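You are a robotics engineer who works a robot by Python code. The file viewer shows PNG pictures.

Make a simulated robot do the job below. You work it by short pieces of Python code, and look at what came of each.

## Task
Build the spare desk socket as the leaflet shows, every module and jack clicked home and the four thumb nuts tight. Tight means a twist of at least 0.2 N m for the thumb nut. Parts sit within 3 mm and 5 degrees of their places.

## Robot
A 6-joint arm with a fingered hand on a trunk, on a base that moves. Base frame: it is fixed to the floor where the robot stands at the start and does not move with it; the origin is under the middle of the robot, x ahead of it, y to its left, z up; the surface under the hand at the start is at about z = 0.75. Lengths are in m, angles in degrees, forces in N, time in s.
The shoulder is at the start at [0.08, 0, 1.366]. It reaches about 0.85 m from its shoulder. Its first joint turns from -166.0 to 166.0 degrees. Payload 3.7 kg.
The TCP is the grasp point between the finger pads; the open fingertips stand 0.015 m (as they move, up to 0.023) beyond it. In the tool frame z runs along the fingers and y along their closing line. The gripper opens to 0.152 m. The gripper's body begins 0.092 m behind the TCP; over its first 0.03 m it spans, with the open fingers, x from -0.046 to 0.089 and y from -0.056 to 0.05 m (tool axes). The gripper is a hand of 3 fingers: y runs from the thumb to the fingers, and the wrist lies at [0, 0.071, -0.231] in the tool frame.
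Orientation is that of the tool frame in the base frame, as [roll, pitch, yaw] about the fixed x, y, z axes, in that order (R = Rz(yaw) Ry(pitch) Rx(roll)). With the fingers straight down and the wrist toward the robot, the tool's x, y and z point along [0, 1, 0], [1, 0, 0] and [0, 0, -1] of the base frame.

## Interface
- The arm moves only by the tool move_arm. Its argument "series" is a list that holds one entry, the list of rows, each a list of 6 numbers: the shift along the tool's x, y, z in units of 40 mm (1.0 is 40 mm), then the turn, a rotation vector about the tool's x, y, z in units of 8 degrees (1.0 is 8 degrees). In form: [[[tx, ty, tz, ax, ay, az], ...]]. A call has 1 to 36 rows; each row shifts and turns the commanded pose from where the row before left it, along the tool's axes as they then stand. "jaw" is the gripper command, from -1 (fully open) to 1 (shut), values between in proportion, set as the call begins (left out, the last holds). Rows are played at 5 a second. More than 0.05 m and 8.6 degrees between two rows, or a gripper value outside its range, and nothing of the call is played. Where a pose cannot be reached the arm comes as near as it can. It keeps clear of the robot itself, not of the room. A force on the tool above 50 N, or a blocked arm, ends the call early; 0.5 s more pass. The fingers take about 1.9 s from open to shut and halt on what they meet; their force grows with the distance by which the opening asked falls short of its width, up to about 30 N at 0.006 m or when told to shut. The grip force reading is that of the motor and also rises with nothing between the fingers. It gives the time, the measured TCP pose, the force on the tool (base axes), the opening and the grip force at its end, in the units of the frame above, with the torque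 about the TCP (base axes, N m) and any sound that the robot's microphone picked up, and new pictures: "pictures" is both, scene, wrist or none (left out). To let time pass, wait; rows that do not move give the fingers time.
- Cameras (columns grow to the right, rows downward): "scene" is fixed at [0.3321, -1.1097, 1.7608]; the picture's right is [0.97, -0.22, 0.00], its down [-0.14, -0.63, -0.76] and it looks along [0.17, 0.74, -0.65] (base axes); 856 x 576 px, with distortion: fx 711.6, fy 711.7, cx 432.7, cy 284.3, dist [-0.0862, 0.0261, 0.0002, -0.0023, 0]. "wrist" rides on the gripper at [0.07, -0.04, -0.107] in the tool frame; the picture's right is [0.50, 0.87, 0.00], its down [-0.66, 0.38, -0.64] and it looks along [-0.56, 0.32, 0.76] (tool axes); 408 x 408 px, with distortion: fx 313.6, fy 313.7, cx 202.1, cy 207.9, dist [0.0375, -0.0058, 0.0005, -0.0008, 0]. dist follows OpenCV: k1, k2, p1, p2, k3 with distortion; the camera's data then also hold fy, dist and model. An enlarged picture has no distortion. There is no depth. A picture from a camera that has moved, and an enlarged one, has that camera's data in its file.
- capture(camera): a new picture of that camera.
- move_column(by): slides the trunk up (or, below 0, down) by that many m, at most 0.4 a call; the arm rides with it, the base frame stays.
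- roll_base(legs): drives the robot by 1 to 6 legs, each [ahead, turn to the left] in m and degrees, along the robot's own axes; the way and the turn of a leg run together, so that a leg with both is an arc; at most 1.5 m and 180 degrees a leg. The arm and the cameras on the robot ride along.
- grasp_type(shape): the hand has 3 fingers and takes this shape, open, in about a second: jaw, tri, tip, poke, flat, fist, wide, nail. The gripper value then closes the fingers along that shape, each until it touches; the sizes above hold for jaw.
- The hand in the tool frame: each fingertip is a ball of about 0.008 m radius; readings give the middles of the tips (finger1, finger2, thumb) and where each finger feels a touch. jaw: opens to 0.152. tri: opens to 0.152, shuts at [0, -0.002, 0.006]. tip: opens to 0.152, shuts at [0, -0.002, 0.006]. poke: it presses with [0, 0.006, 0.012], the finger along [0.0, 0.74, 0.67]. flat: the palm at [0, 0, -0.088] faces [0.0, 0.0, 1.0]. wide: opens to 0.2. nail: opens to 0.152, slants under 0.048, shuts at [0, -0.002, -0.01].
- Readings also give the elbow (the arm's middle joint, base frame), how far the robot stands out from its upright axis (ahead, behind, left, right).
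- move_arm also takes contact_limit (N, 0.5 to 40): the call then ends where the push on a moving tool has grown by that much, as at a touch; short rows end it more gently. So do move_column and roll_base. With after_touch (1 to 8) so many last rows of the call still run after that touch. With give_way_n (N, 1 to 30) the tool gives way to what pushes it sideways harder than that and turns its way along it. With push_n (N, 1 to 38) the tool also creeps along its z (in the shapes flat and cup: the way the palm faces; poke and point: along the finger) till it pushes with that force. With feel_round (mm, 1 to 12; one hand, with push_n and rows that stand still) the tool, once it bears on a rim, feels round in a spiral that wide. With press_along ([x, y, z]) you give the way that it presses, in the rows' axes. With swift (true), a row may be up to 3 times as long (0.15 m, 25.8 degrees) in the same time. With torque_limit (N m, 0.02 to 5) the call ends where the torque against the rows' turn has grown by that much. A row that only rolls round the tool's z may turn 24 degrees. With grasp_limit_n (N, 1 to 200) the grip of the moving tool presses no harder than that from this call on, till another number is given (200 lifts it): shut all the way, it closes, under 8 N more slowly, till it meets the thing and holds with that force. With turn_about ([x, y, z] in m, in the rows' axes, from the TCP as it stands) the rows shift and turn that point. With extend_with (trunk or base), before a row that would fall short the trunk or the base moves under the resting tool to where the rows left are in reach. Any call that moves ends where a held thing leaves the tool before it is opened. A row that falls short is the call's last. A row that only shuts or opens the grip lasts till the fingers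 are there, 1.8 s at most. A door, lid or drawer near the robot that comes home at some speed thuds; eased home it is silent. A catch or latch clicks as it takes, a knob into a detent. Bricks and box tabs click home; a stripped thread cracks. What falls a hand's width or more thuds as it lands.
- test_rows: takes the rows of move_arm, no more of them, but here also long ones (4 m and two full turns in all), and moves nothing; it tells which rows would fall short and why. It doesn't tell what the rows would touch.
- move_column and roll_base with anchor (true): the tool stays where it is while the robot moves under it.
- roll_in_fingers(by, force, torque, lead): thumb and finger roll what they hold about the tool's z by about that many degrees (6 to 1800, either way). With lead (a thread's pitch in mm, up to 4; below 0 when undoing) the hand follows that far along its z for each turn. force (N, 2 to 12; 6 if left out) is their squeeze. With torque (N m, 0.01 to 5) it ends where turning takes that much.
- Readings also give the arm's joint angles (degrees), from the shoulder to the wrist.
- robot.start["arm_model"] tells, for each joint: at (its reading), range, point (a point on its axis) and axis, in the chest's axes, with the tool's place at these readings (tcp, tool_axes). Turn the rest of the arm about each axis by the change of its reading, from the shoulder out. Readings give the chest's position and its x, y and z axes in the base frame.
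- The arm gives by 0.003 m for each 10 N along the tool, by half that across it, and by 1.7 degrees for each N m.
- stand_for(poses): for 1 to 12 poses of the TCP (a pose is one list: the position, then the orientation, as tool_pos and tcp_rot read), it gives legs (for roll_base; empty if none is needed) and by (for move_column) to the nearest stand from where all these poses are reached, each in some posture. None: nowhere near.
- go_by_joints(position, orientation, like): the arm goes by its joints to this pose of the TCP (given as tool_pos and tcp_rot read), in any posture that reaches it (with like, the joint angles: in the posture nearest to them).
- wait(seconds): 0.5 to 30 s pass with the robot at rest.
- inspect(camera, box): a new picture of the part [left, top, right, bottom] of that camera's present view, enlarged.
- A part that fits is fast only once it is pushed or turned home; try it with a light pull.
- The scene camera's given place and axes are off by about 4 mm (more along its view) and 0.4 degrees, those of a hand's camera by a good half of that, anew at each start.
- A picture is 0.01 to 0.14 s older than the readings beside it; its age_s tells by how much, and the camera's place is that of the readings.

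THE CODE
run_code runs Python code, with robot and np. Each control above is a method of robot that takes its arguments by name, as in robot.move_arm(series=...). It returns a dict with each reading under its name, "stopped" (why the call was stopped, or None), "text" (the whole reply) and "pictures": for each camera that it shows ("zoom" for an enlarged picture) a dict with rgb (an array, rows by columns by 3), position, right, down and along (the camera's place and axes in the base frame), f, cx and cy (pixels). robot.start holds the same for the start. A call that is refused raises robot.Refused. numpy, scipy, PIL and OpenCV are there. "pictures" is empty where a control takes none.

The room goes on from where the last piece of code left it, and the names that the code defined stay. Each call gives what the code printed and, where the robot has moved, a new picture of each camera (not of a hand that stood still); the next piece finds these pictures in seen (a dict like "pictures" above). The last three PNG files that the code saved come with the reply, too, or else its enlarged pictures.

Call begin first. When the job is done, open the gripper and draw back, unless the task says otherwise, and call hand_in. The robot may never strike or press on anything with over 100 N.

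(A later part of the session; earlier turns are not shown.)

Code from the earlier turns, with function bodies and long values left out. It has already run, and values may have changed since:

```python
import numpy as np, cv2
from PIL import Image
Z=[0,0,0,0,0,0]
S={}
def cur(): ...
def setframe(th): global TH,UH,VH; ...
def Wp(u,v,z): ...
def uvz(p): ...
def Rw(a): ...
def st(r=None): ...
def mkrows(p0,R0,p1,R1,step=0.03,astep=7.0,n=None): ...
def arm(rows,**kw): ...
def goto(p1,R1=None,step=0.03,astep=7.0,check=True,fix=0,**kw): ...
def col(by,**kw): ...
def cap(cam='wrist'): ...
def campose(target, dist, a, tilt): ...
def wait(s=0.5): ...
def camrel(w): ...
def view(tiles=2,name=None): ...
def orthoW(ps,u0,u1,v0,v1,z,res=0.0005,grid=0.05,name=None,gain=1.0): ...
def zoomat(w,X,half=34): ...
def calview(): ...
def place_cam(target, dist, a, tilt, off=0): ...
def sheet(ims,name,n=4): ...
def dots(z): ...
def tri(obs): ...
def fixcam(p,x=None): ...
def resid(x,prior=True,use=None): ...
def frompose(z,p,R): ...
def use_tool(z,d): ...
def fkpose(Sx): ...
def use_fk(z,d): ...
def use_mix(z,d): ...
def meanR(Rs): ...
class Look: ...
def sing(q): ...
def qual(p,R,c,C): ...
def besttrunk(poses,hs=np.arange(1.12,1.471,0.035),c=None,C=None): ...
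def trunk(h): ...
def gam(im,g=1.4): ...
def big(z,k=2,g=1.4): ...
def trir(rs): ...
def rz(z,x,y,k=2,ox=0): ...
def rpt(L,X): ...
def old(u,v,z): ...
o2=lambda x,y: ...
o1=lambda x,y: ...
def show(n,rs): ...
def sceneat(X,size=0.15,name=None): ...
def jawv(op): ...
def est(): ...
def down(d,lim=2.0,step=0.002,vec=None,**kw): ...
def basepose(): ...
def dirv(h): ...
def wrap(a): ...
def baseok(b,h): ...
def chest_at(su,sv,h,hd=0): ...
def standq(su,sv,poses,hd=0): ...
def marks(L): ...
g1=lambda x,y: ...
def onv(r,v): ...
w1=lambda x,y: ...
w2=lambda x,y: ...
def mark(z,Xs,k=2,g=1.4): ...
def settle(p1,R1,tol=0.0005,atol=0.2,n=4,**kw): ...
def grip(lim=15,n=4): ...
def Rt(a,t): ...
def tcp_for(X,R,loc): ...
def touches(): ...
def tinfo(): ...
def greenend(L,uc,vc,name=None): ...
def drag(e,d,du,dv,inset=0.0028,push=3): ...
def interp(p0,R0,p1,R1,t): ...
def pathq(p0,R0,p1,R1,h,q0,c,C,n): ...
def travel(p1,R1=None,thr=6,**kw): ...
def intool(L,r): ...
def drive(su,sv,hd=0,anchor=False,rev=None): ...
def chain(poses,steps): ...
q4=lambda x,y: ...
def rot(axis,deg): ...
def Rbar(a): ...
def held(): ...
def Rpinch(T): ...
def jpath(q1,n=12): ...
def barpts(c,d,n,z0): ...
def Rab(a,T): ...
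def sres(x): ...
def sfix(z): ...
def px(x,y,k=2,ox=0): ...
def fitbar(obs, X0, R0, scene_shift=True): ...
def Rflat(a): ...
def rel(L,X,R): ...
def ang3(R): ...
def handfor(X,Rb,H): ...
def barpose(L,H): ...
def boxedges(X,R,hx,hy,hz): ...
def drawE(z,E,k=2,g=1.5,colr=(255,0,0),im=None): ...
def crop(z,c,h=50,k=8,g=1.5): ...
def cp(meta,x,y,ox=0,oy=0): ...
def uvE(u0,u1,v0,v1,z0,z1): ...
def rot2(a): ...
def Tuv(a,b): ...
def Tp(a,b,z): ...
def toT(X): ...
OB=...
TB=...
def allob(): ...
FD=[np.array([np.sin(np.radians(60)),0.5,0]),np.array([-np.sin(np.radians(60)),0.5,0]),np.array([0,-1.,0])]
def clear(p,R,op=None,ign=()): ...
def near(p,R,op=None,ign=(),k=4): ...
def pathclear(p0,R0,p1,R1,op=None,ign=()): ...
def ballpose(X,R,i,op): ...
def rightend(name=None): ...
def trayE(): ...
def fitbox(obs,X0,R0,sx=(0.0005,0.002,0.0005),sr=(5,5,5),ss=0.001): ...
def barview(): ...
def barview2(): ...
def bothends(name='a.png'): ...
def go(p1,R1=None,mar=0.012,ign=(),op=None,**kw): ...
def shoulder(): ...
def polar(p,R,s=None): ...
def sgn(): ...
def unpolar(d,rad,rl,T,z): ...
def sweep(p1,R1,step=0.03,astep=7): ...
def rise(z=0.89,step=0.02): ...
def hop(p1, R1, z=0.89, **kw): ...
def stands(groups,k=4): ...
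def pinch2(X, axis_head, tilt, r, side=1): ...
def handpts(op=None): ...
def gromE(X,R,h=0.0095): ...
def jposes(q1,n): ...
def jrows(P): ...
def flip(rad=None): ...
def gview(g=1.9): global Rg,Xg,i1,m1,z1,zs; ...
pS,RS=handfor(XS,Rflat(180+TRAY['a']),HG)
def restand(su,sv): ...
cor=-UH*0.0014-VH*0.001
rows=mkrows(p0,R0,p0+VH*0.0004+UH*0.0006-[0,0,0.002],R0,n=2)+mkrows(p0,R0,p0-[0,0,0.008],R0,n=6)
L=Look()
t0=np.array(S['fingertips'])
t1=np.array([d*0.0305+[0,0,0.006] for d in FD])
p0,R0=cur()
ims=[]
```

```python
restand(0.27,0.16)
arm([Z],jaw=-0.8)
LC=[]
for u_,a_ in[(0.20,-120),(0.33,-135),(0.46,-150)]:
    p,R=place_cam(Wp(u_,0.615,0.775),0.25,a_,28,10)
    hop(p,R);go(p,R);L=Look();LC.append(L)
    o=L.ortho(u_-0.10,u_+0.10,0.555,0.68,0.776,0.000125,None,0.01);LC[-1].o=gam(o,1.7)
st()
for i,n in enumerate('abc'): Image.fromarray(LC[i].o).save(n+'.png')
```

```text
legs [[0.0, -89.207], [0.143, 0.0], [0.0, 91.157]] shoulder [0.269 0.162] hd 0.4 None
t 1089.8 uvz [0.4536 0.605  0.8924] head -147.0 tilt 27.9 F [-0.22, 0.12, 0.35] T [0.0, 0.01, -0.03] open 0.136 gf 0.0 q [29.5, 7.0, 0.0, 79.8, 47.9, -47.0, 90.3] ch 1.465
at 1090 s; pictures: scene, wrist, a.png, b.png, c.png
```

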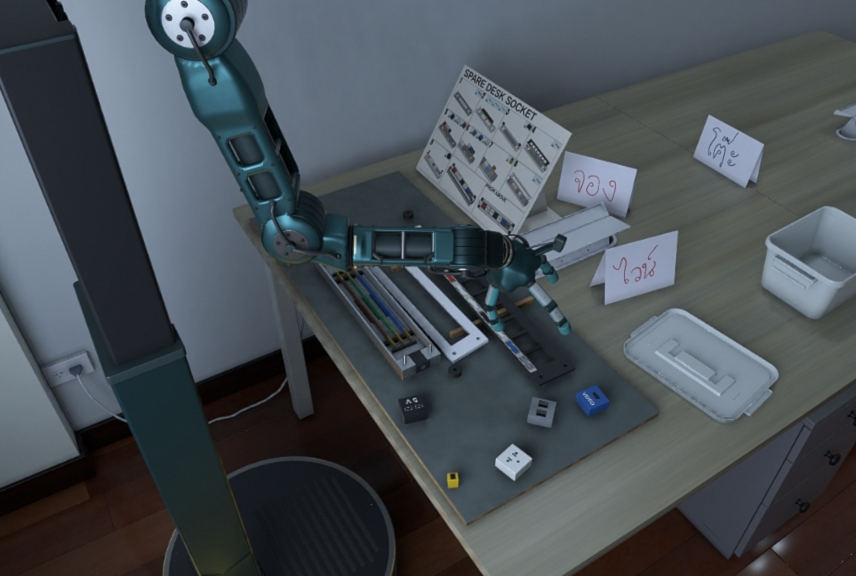

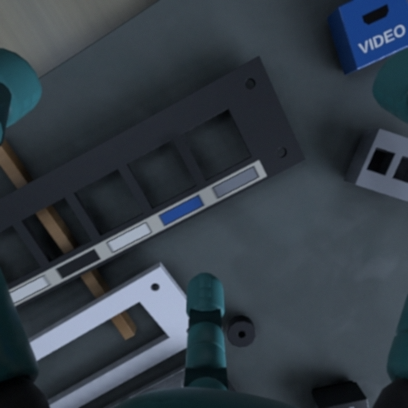

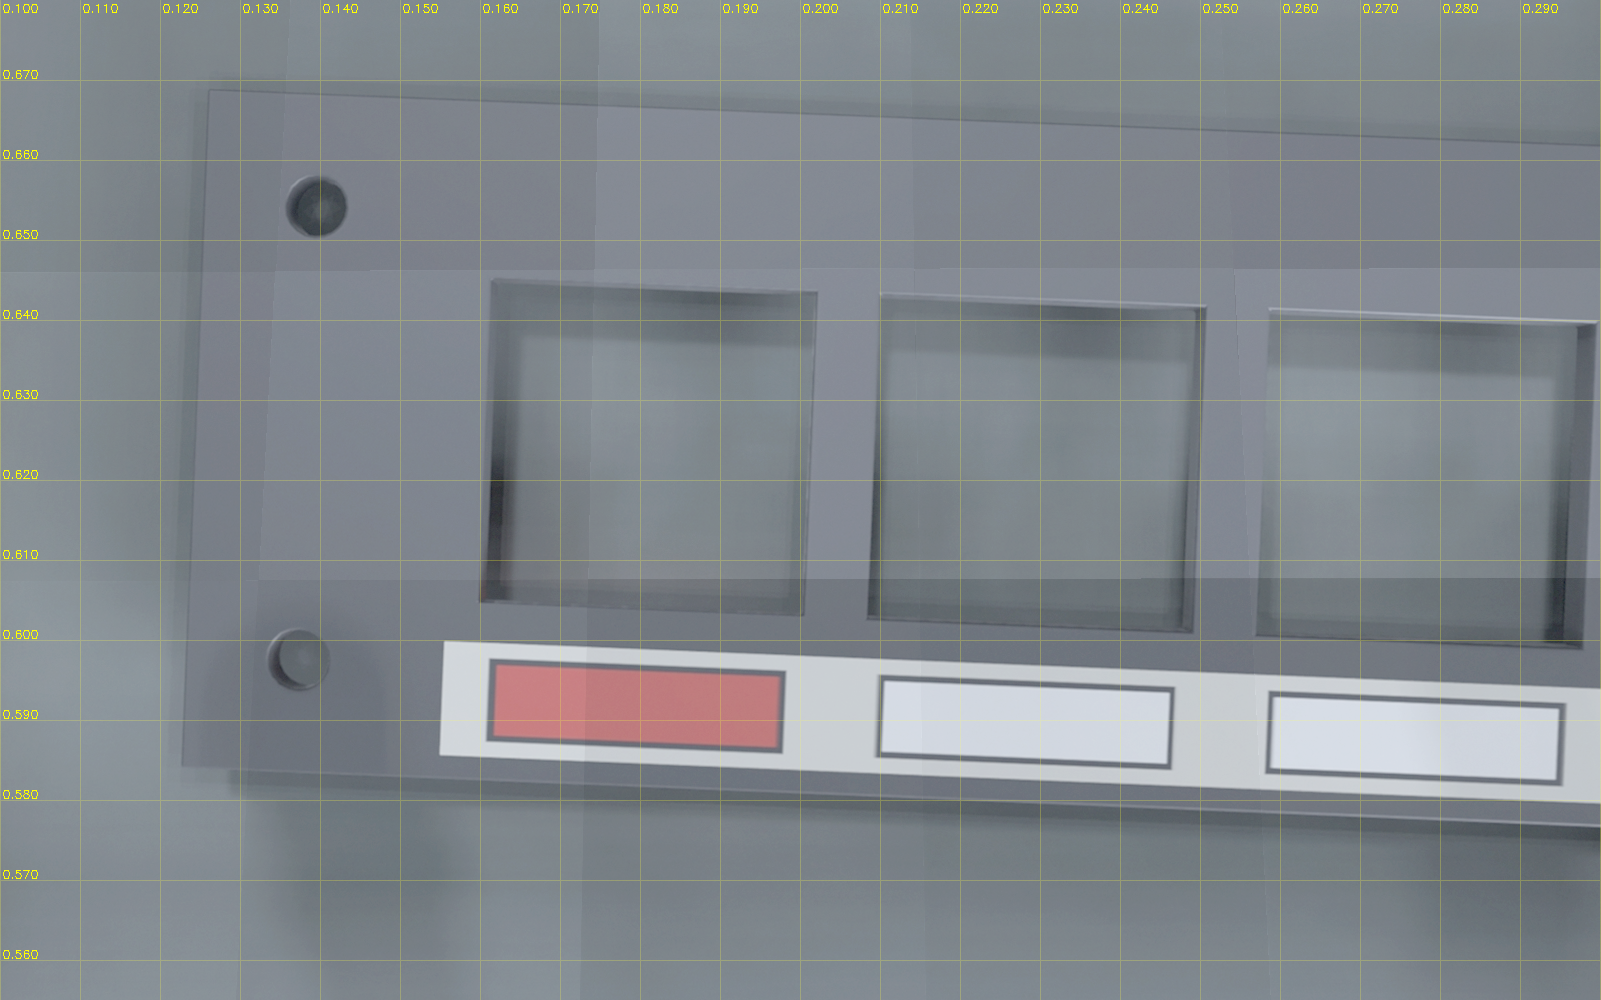

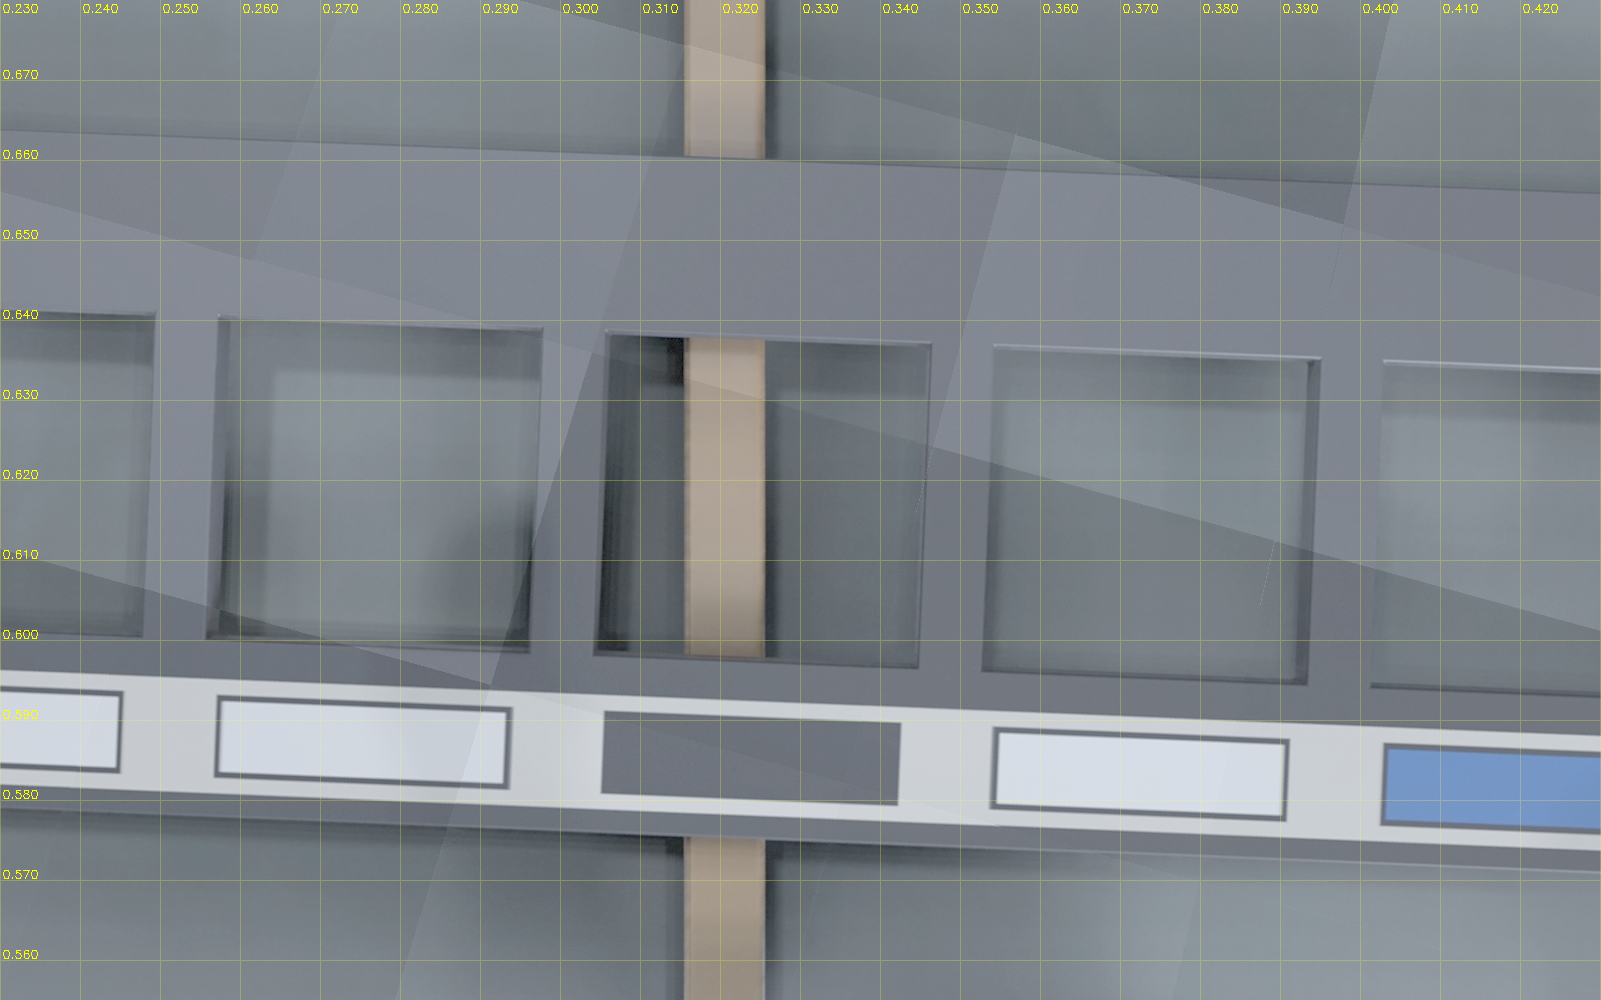

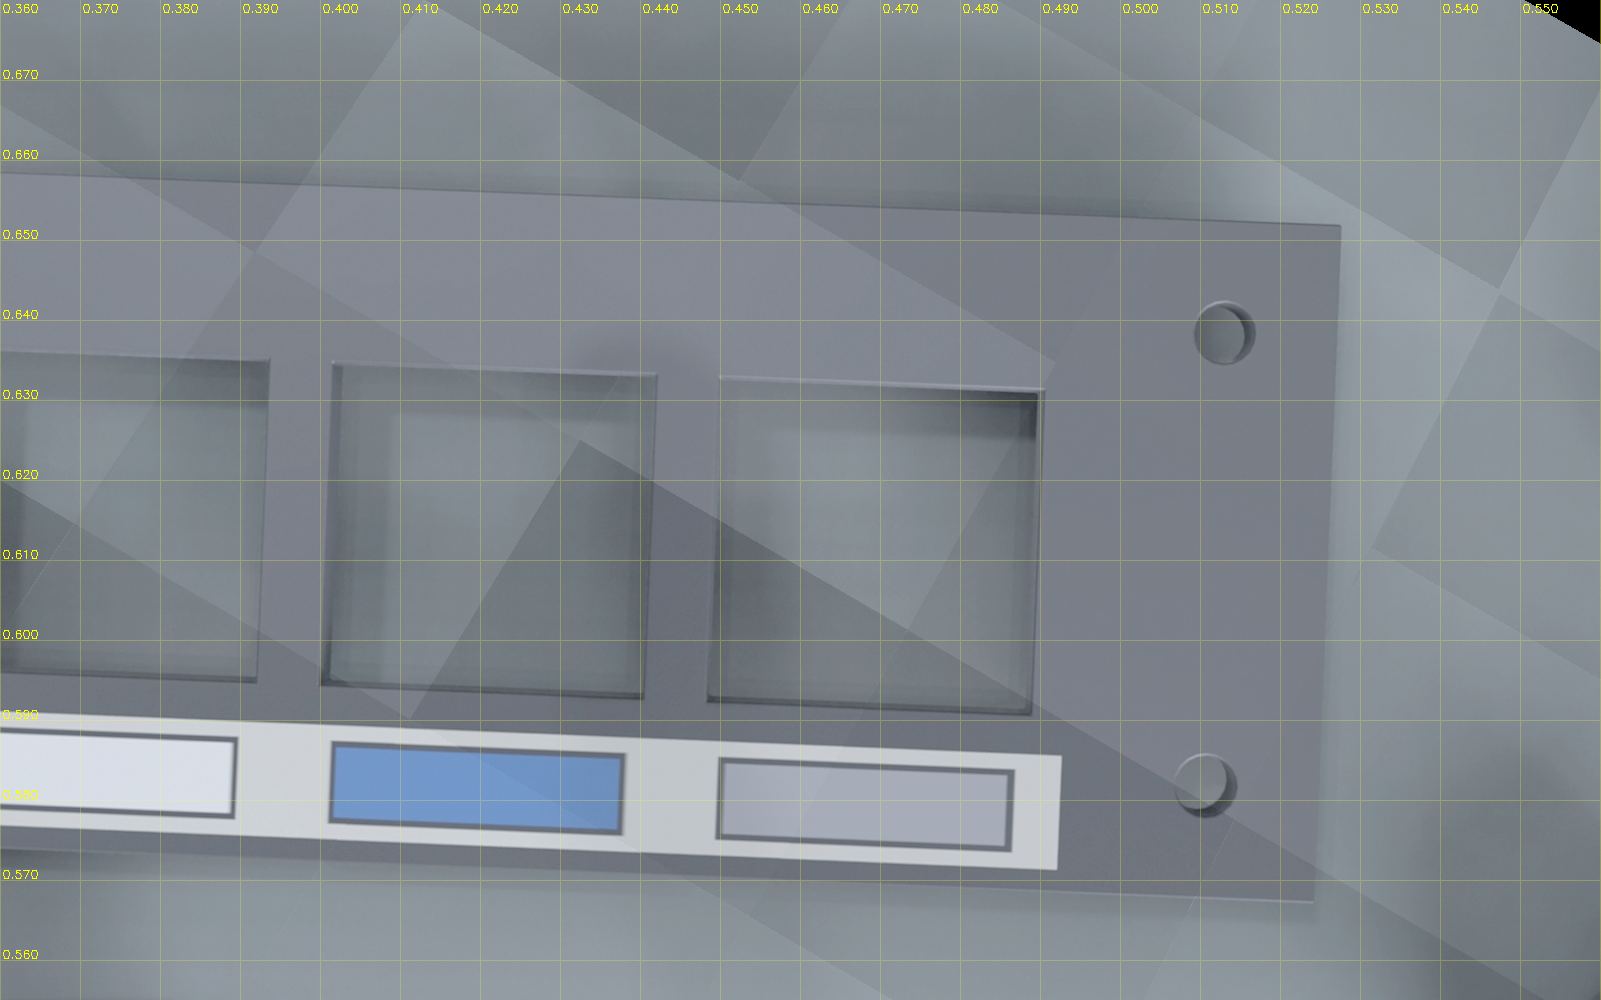

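```python
def opt(u0,v1,res,x,y,z): return Wp(u0+(x+0.5)*res-res/2,v1-(y+0.5)*res+res/2,z)
# same window corners seen from two poses
for n,(i,xa,ya),(j,xb,yb) in[('w3 far left',(0,1269,309),(1,218,315)),('w3 near right',(0,1583,649),(1,530,653)),('w5 far right',(1,1321,358),(2,270,360)),('w5 near right',(1,1307,684),(2,257,682))]:
    us=[0.10,0.23,0.36]
    show(n,[rpt(LC[i],opt(us[i],0.68,0.000125,xa,ya,0.776)),rpt(LC[j],opt(us[j],0.68,0.000125,xb,yb,0.776))])
o=L.ortho(0.26,0.44,0.45,0.60,0.778,0.0002,None,0.01);Image.fromarray(gam(o,1.3)).save('a.png')
zs=sfix(sceneat(Wp(0.36,0.56,0.77),0.14));Image.fromarray(big(zs,2,1.4)[:,:1700]).save('b.png')
```

```text
w3 far left [0.258  0.6408 0.7786] [0.37 0.37]
w3 near right [0.2966 0.5989 0.779 ] [0.24 0.24]
w5 far right [0.3944 0.635  0.7786] [0.12 0.12]
w5 near right [0.3927 0.5949 0.7783] [0.13 0.13]
at 1090 s; pictures: a.png, b.png
```

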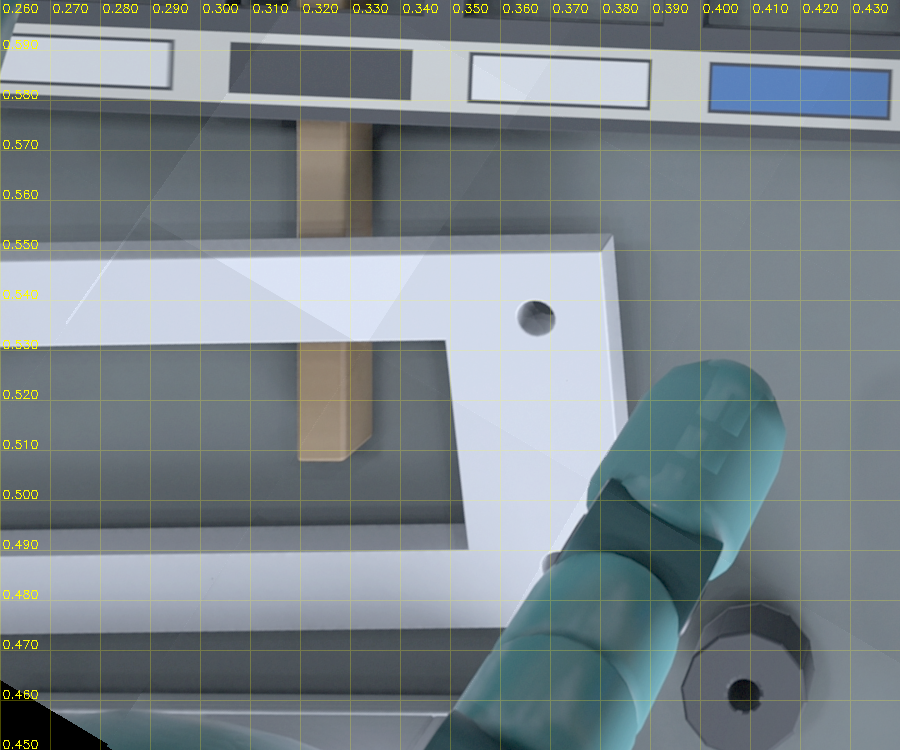

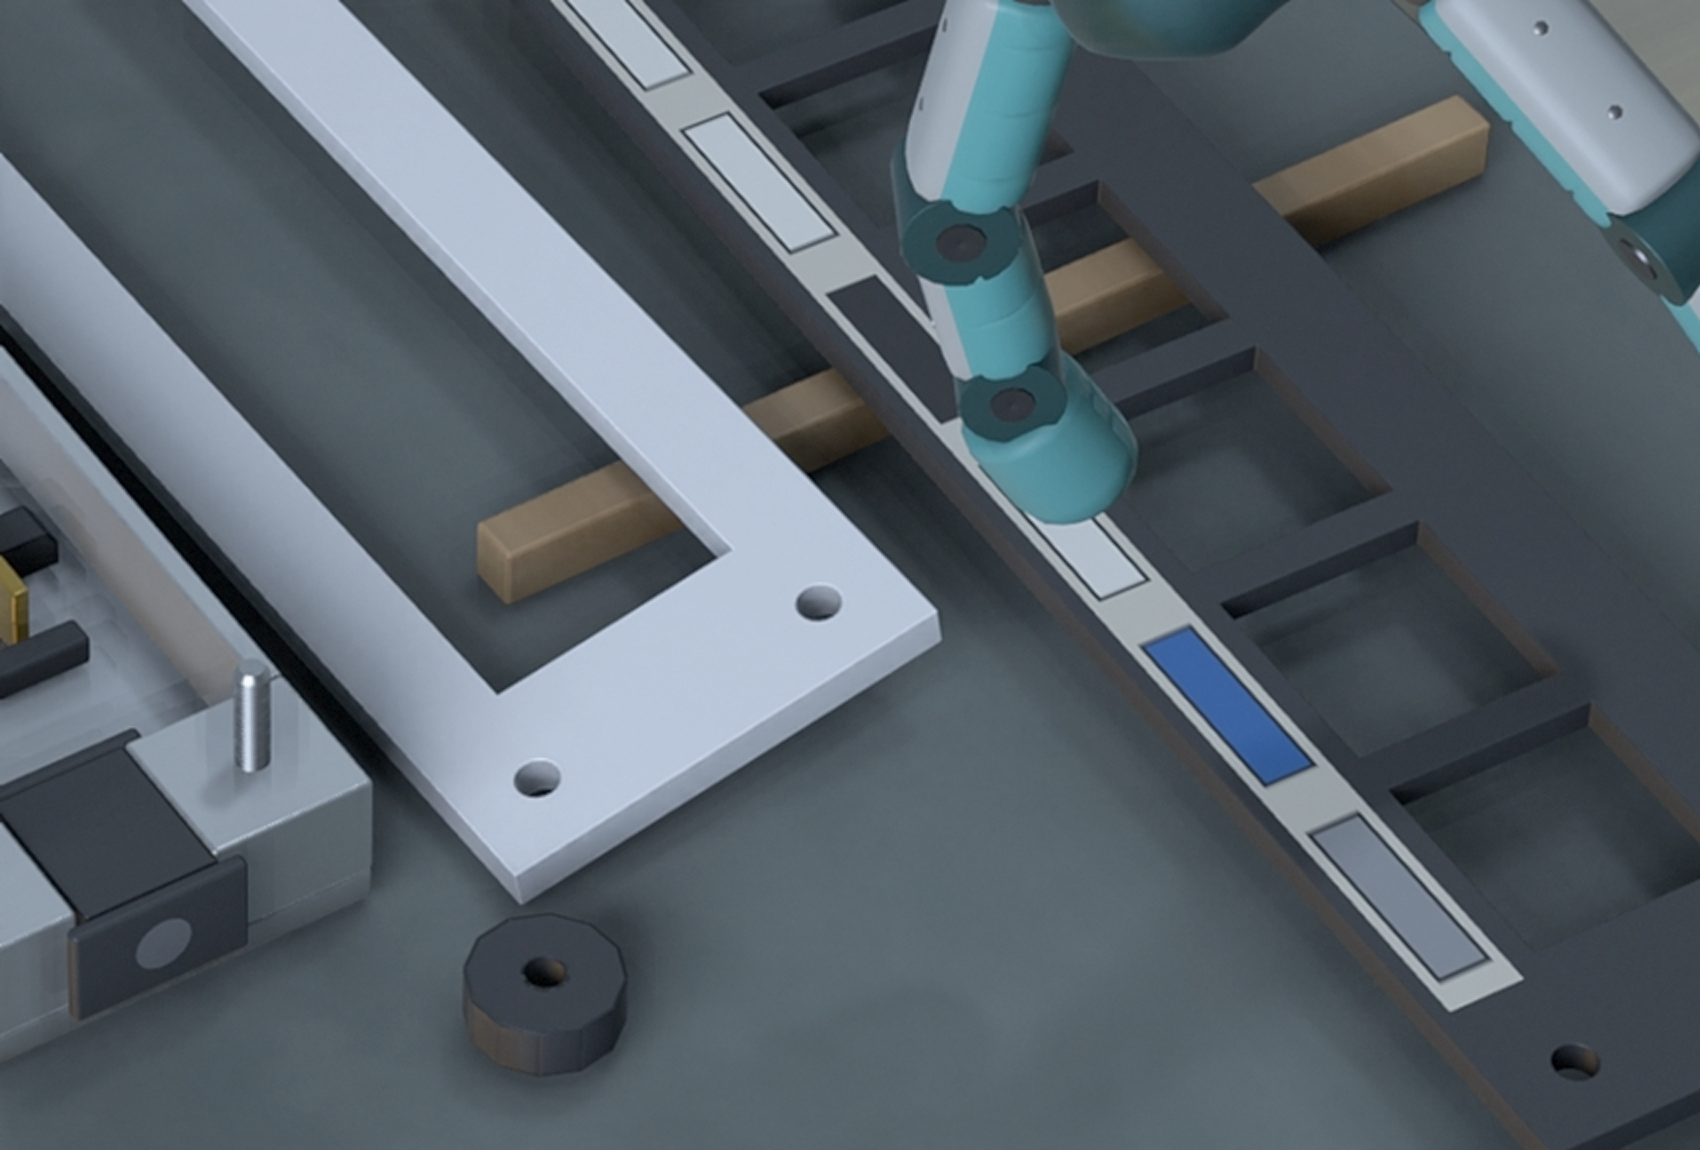

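```python
CX=Wp(0.3252,0.6181,0.7786);CR=Rflat(-2.42)
OB['carrier']=(0.3252,0.6181,-2.42,0.2,0.042,0.7786);OB['bat2']=(0.3205,0.61,0,0.005,0.10,0.7725);OB['bat1']=(0.078,0.61,0,0.005,0.10,0.7725)
OB['cover']=(0.184,0.5405,0.65,0.2,0.010,0.788);OB['cover_n']=(0.184,0.495,0.65,0.2,0.035,0.779)
def plateE(X,R,th=0.006,win=True):
    E=boxedges(X-R@[0,0,th/2],R,0.2,0.042,th/2)
    for a in(-0.186,0.186):
        for b in(-0.028,0.028):
            P=[X+R@[a+0.0038*np.cos(t),b+0.0038*np.sin(t),0] for t in np.linspace(0,2*np.pi,13)];E+=list(zip(P[:-1],P[1:]))
    if win:
        for k in range(-3,4): E+=boxedges(X+R@[0.048*k,0,0],R,0.0201,0.0201,0.00001)
    return E
op=0.129;r_=op/2+0.008
Rk=Rw(-120-2.42);pk=CX+CR@[-0.022,-0.042-0.008-0.003+r_,0];pk[2]=0.7753+0.006
print(uvz(pk),near(pk,Rk,op),[np.round(CR.T@(pk+Rk@(d*r_+[0,0,0.006])-CX),4) for d in FD])
arm([Z],jaw=jawv(op))
hop(pk,Rk,z=0.86);go(pk+[0,0,0.035],Rk,step=0.02)
L=settle(pk+[0,0,0.024],Rk,n=3,contact_limit=2);st();print(S['fingertips'])
Image.fromarray(drawE(L.w,plateE(CX,CR),3,1.6)).save('a.png')
zs=sfix(sceneat(Wp(0.303,0.58,0.78),0.14));Image.fromarray(drawE(zs,plateE(CX,CR),2)[:,:1700]).save('b.png')
```

```text
[0.304043   0.63851155 0.7813    ] [('cover', -2.8), ('carrier', 1.7), ('bat2', 5.5), ('mat', 5.5)] [array([ 0.0408,  0.0557, -0.0033]), array([-0.022 , -0.053 , -0.0033]), array([-0.0848,  0.0557, -0.0033])]
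settle 2 err uvz mm [-0.2 -0.7 -0.3] rot [-0.01  0.09  0.2 ]
t 1098.7 uvz [0.3043 0.6394 0.8054] head -122.7 tilt 0.1 F [0.11, -0.27, -0.19] T [0.01, -0.02, 0.01] open 0.1259 gf 0.0 q [12.2, 29.3, 0.0, 51.3, 39.9, -69.5, 100.0] ch 1.395 
[[0.0622, 0.0357, 0.0063], [-0.0635, 0.0363, 0.0064], [-0.0001, -0.0724, 0.006]]
at 1099 s; pictures: scene, wrist, a.png, b.png
```

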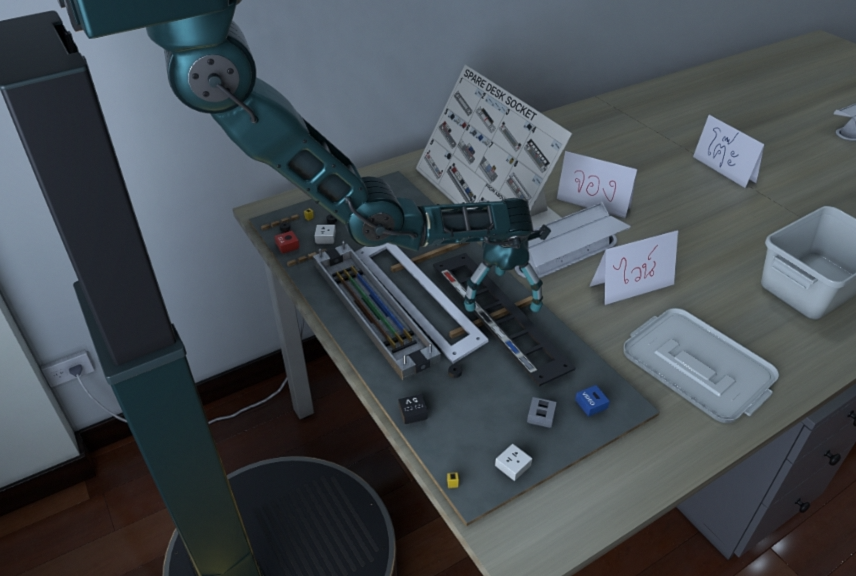

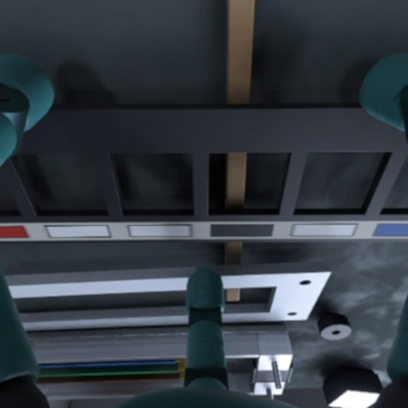

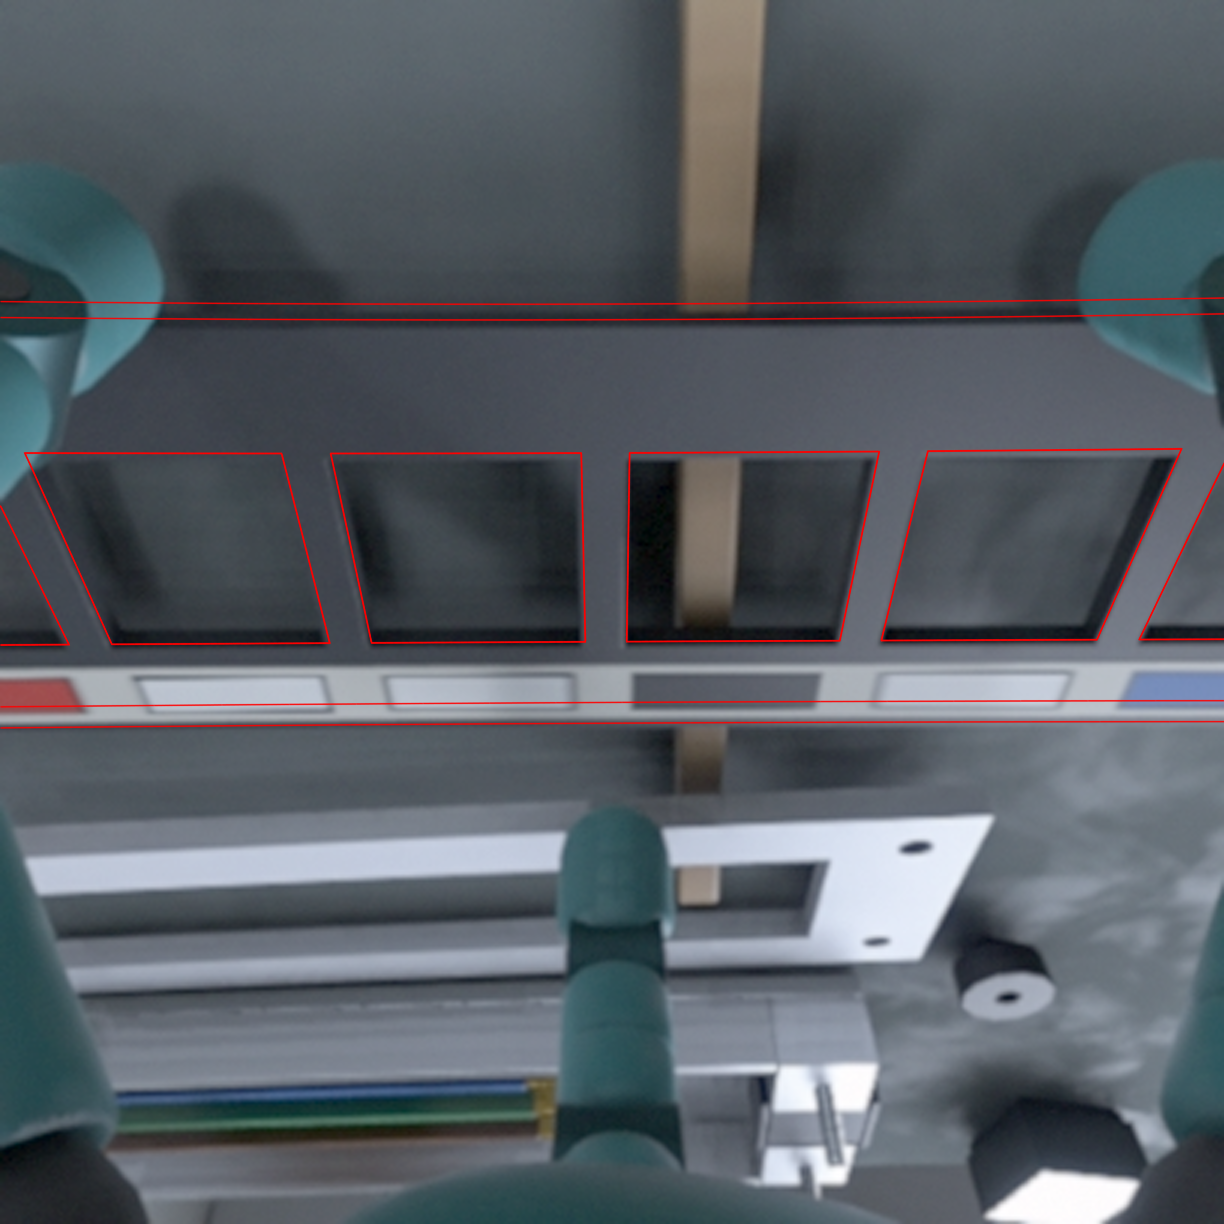

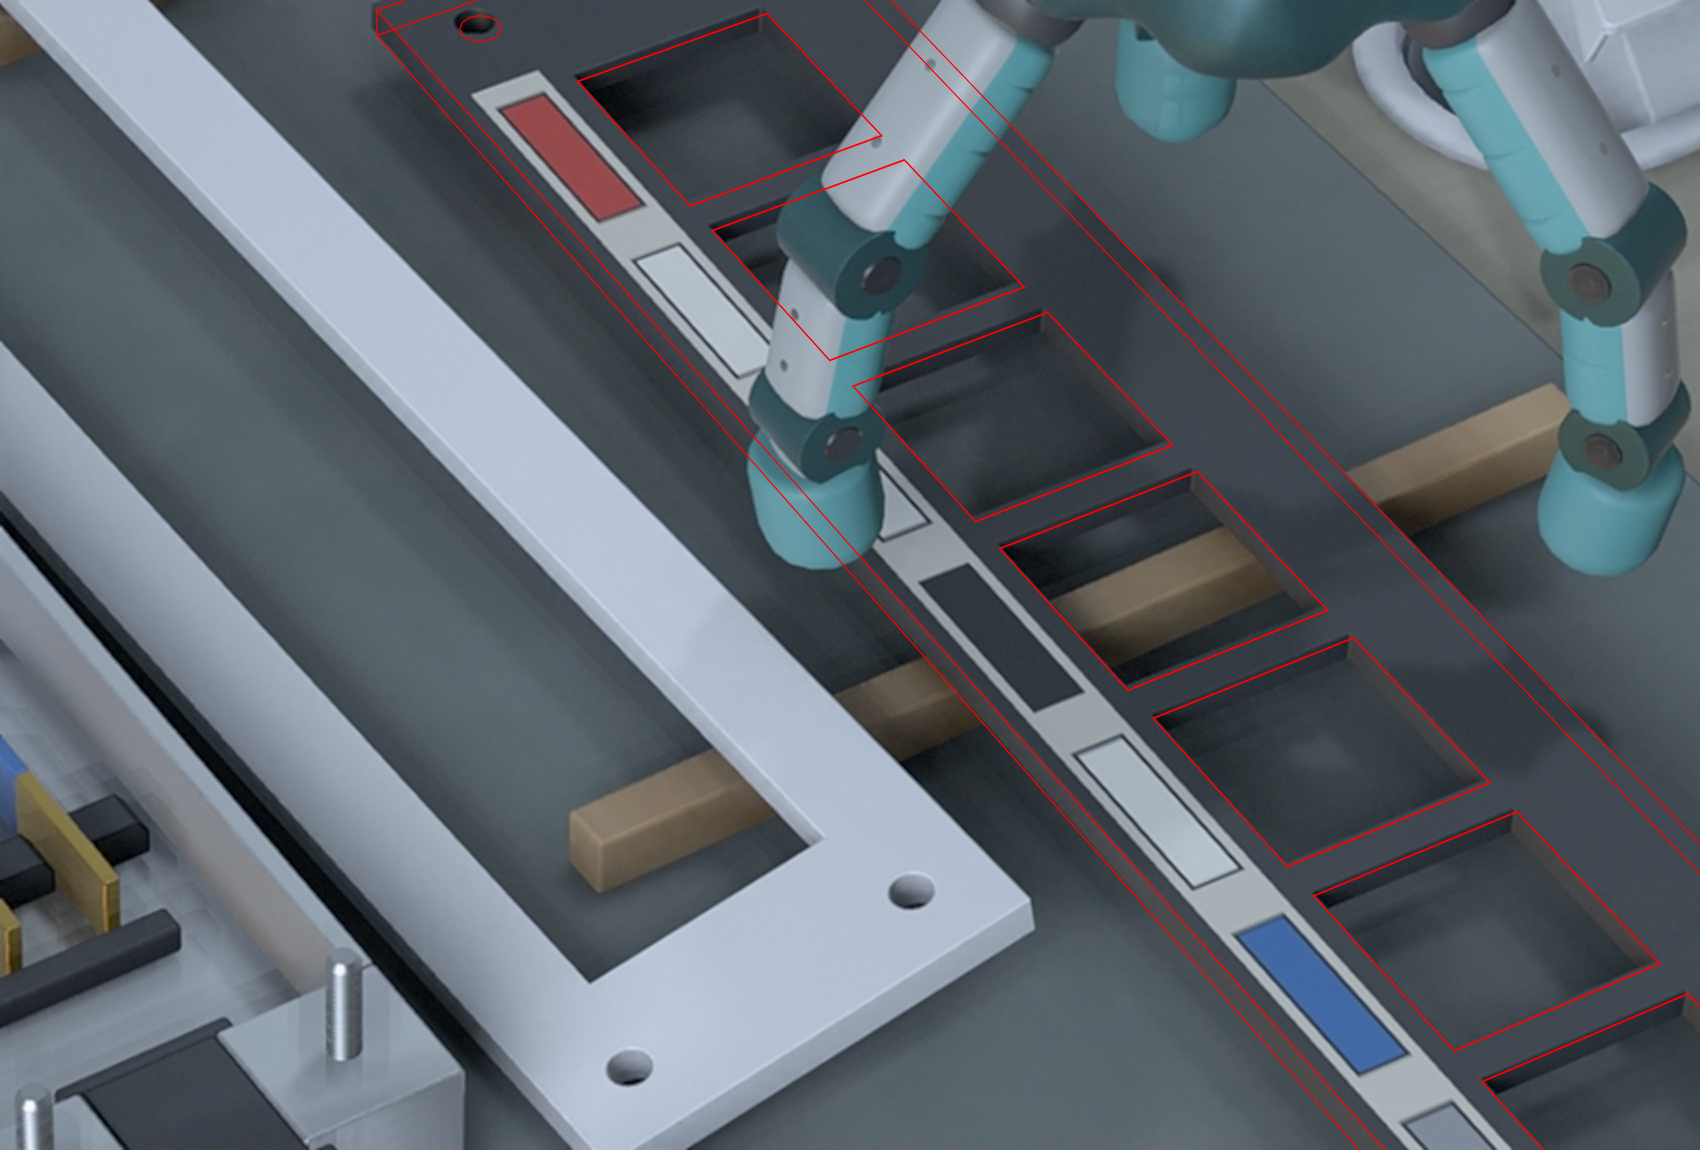

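```python
pk2=pk-VH*0.0008
arm(mkrows(L.p,L.R,pk2,Rk,n=10)+[Z],contact_limit=1.5);st();tinfo()
L=Look();print(np.round(uvz(L.p-pk2)*1000,1))
zs=sfix(sceneat(Wp(0.303,0.58,0.78),0.14));Image.fromarray(drawE(zs,plateE(CX,CR),2)[:,:1700]).save('b.png')
```

```text
t 1101.2 uvz [0.3056 0.6379 0.7813] head -122.2 tilt 0.1 F [-1.0, 0.3, 0.1] T [-0.06, 0.01, 0.0] open 0.1259 gf 0.0 q [12.3, 31.8, 0.0, 41.1, 42.1, -64.0, 94.0] ch 1.395 
[ 0.9 -0.2  0.2]
at 1102 s; pictures: scene, wrist, b.png
```

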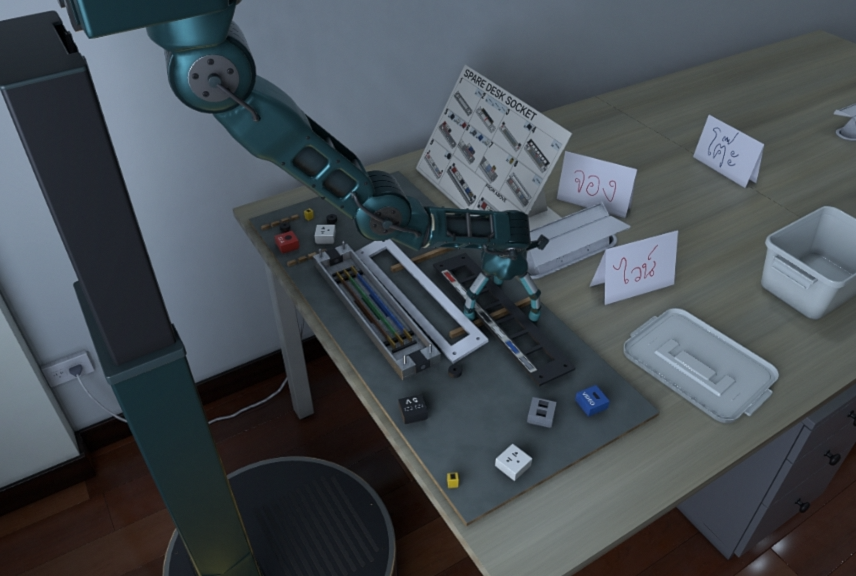

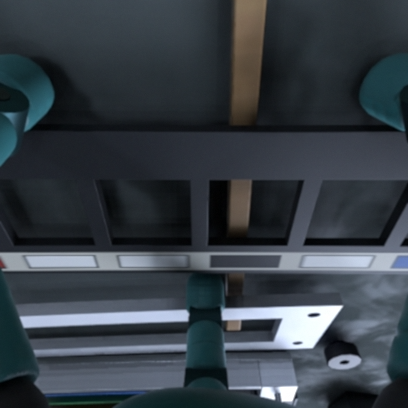

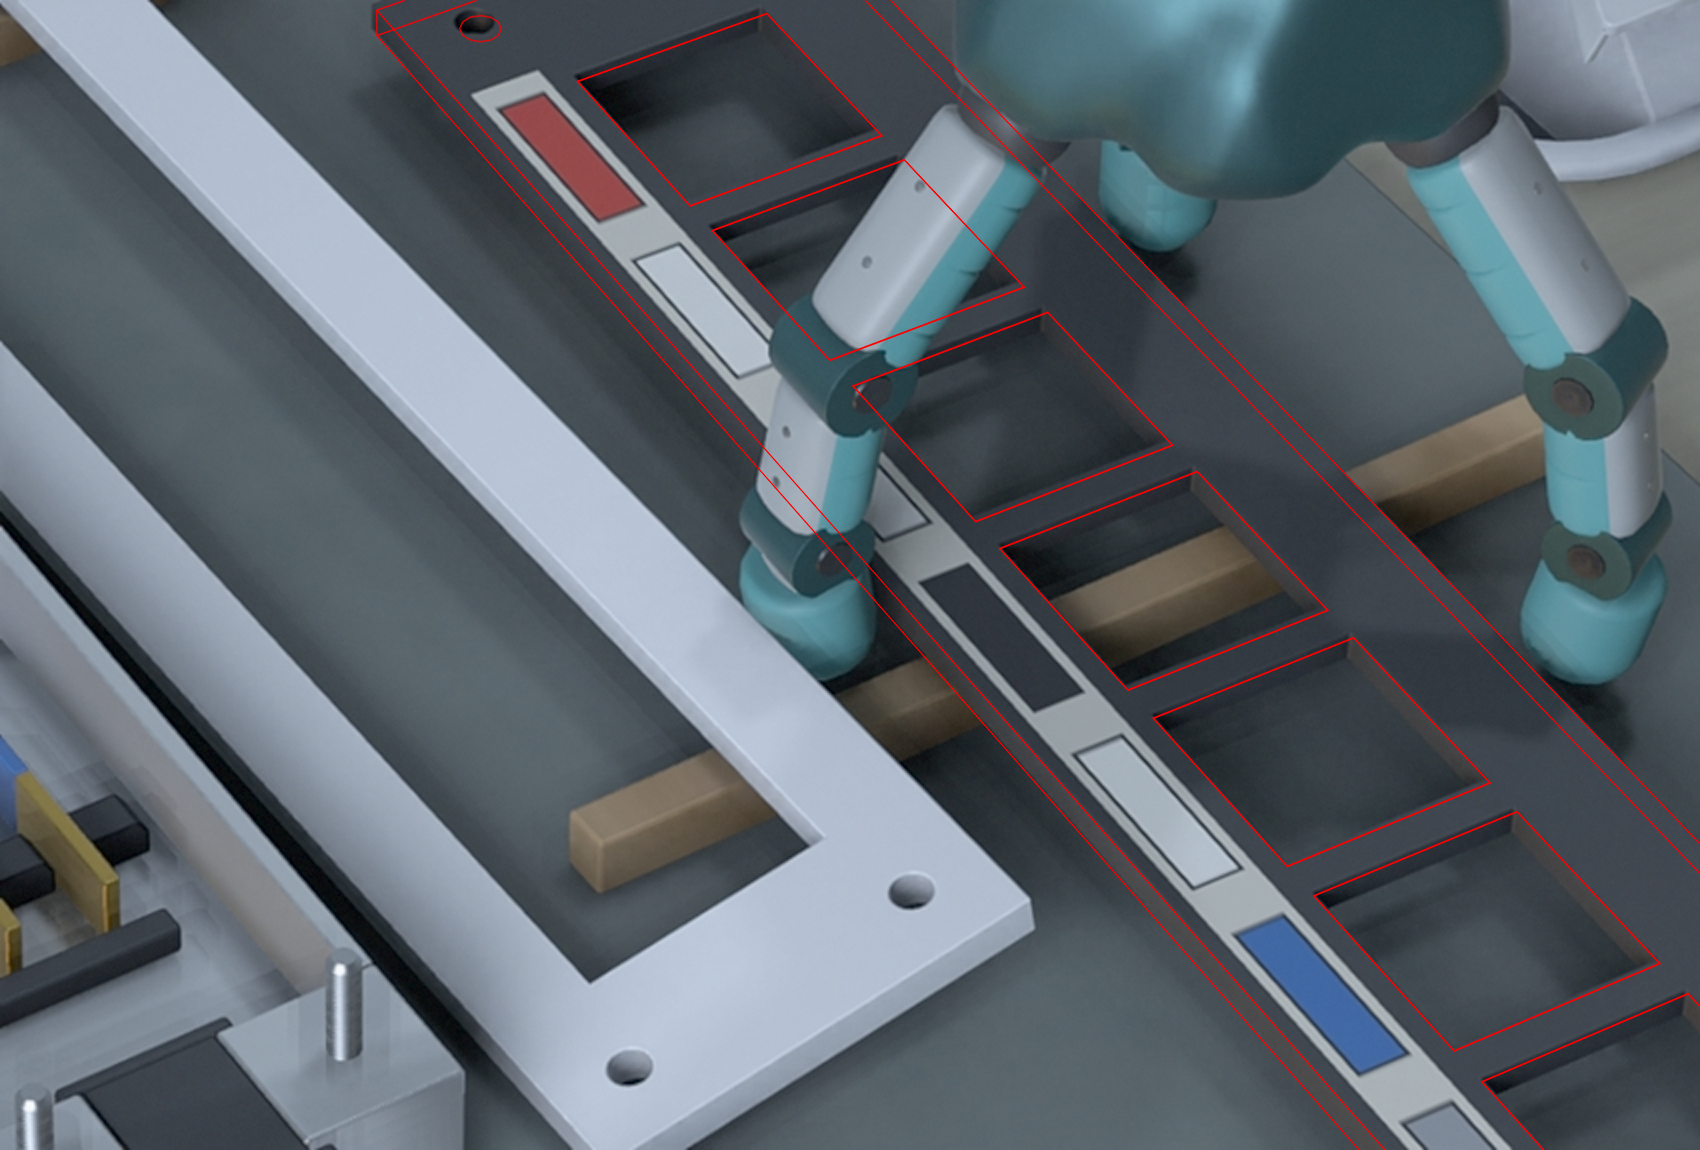

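```python
grip(20,6);tinfo()
L=Look();Lg=L
p0,R0=cur();goto(p0+[0,0,0.008],R0,step=0.002);wait(0.8);st();print(S['fingertips'])
L=Look()
HC=rel(Lg,CX+CR@[0,0.003,0],CR);Xc,Rc=barpose(L,HC)
Image.fromarray(drawE(L.w,plateE(Xc,Rc),3,1.6)).save('a.png')
zs=sfix(sceneat(Xc,0.30));Image.fromarray(drawE(zs,plateE(Xc,Rc),2)[:,:1700]).save('b.png')
```

```text
t 1104.3 uvz [0.3058 0.6377 0.7811] head -122.2 tilt 0.1 F [0.44, -0.32, 0.0] T [0.0, 0.01, 0.01] open 0.093 gf 20.1 q [12.3, 31.8, 0.0, 41.0, 42.1, -64.0, 93.9] ch 1.395 
   | touch: [[0.0369, 0.0274, 0.0055], [-0.056, 0.0319, 0.0052], [-0.0052, -0.0491, 0.0059]]
  tips [[0.0425, 0.0242, 0.0066], [-0.0603, 0.0351, 0.0049], [0.0004, -0.0523, 0.0062]]
  finger 0 touch uvz [0.3482 0.654  0.7759] from ball mm [-0.3 -6.4  1.1]
  finger 1 touch uvz [0.3025 0.5729 0.7761] from ball mm [-0.4  5.3 -0.3]
  finger 2 touch uvz [0.261  0.6591 0.7755] from ball mm [-0.3 -6.4  0.3]
t 1106.9 uvz [0.3043 0.6378 0.79  ] head -122.2 tilt 0.2 F [-0.01, 0.04, -1.68] T [0.04, 0.0, 0.0] open 0.0928 gf 20.0 q [12.3, 30.4, 0.0, 45.6, 41.2, -66.3, 96.2] ch 1.395 
   | touch: [[0.0374, 0.0265, 0.0068], [-0.0561, 0.0323, 0.0057], [-0.0051, -0.049, 0.0064]]
[[0.0425, 0.0242, 0.0066], [-0.0603, 0.0351, 0.0049], [0.0003, -0.0508, 0.0064]]
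at 1107 s; pictures: scene, wrist, a.png, b.png
```

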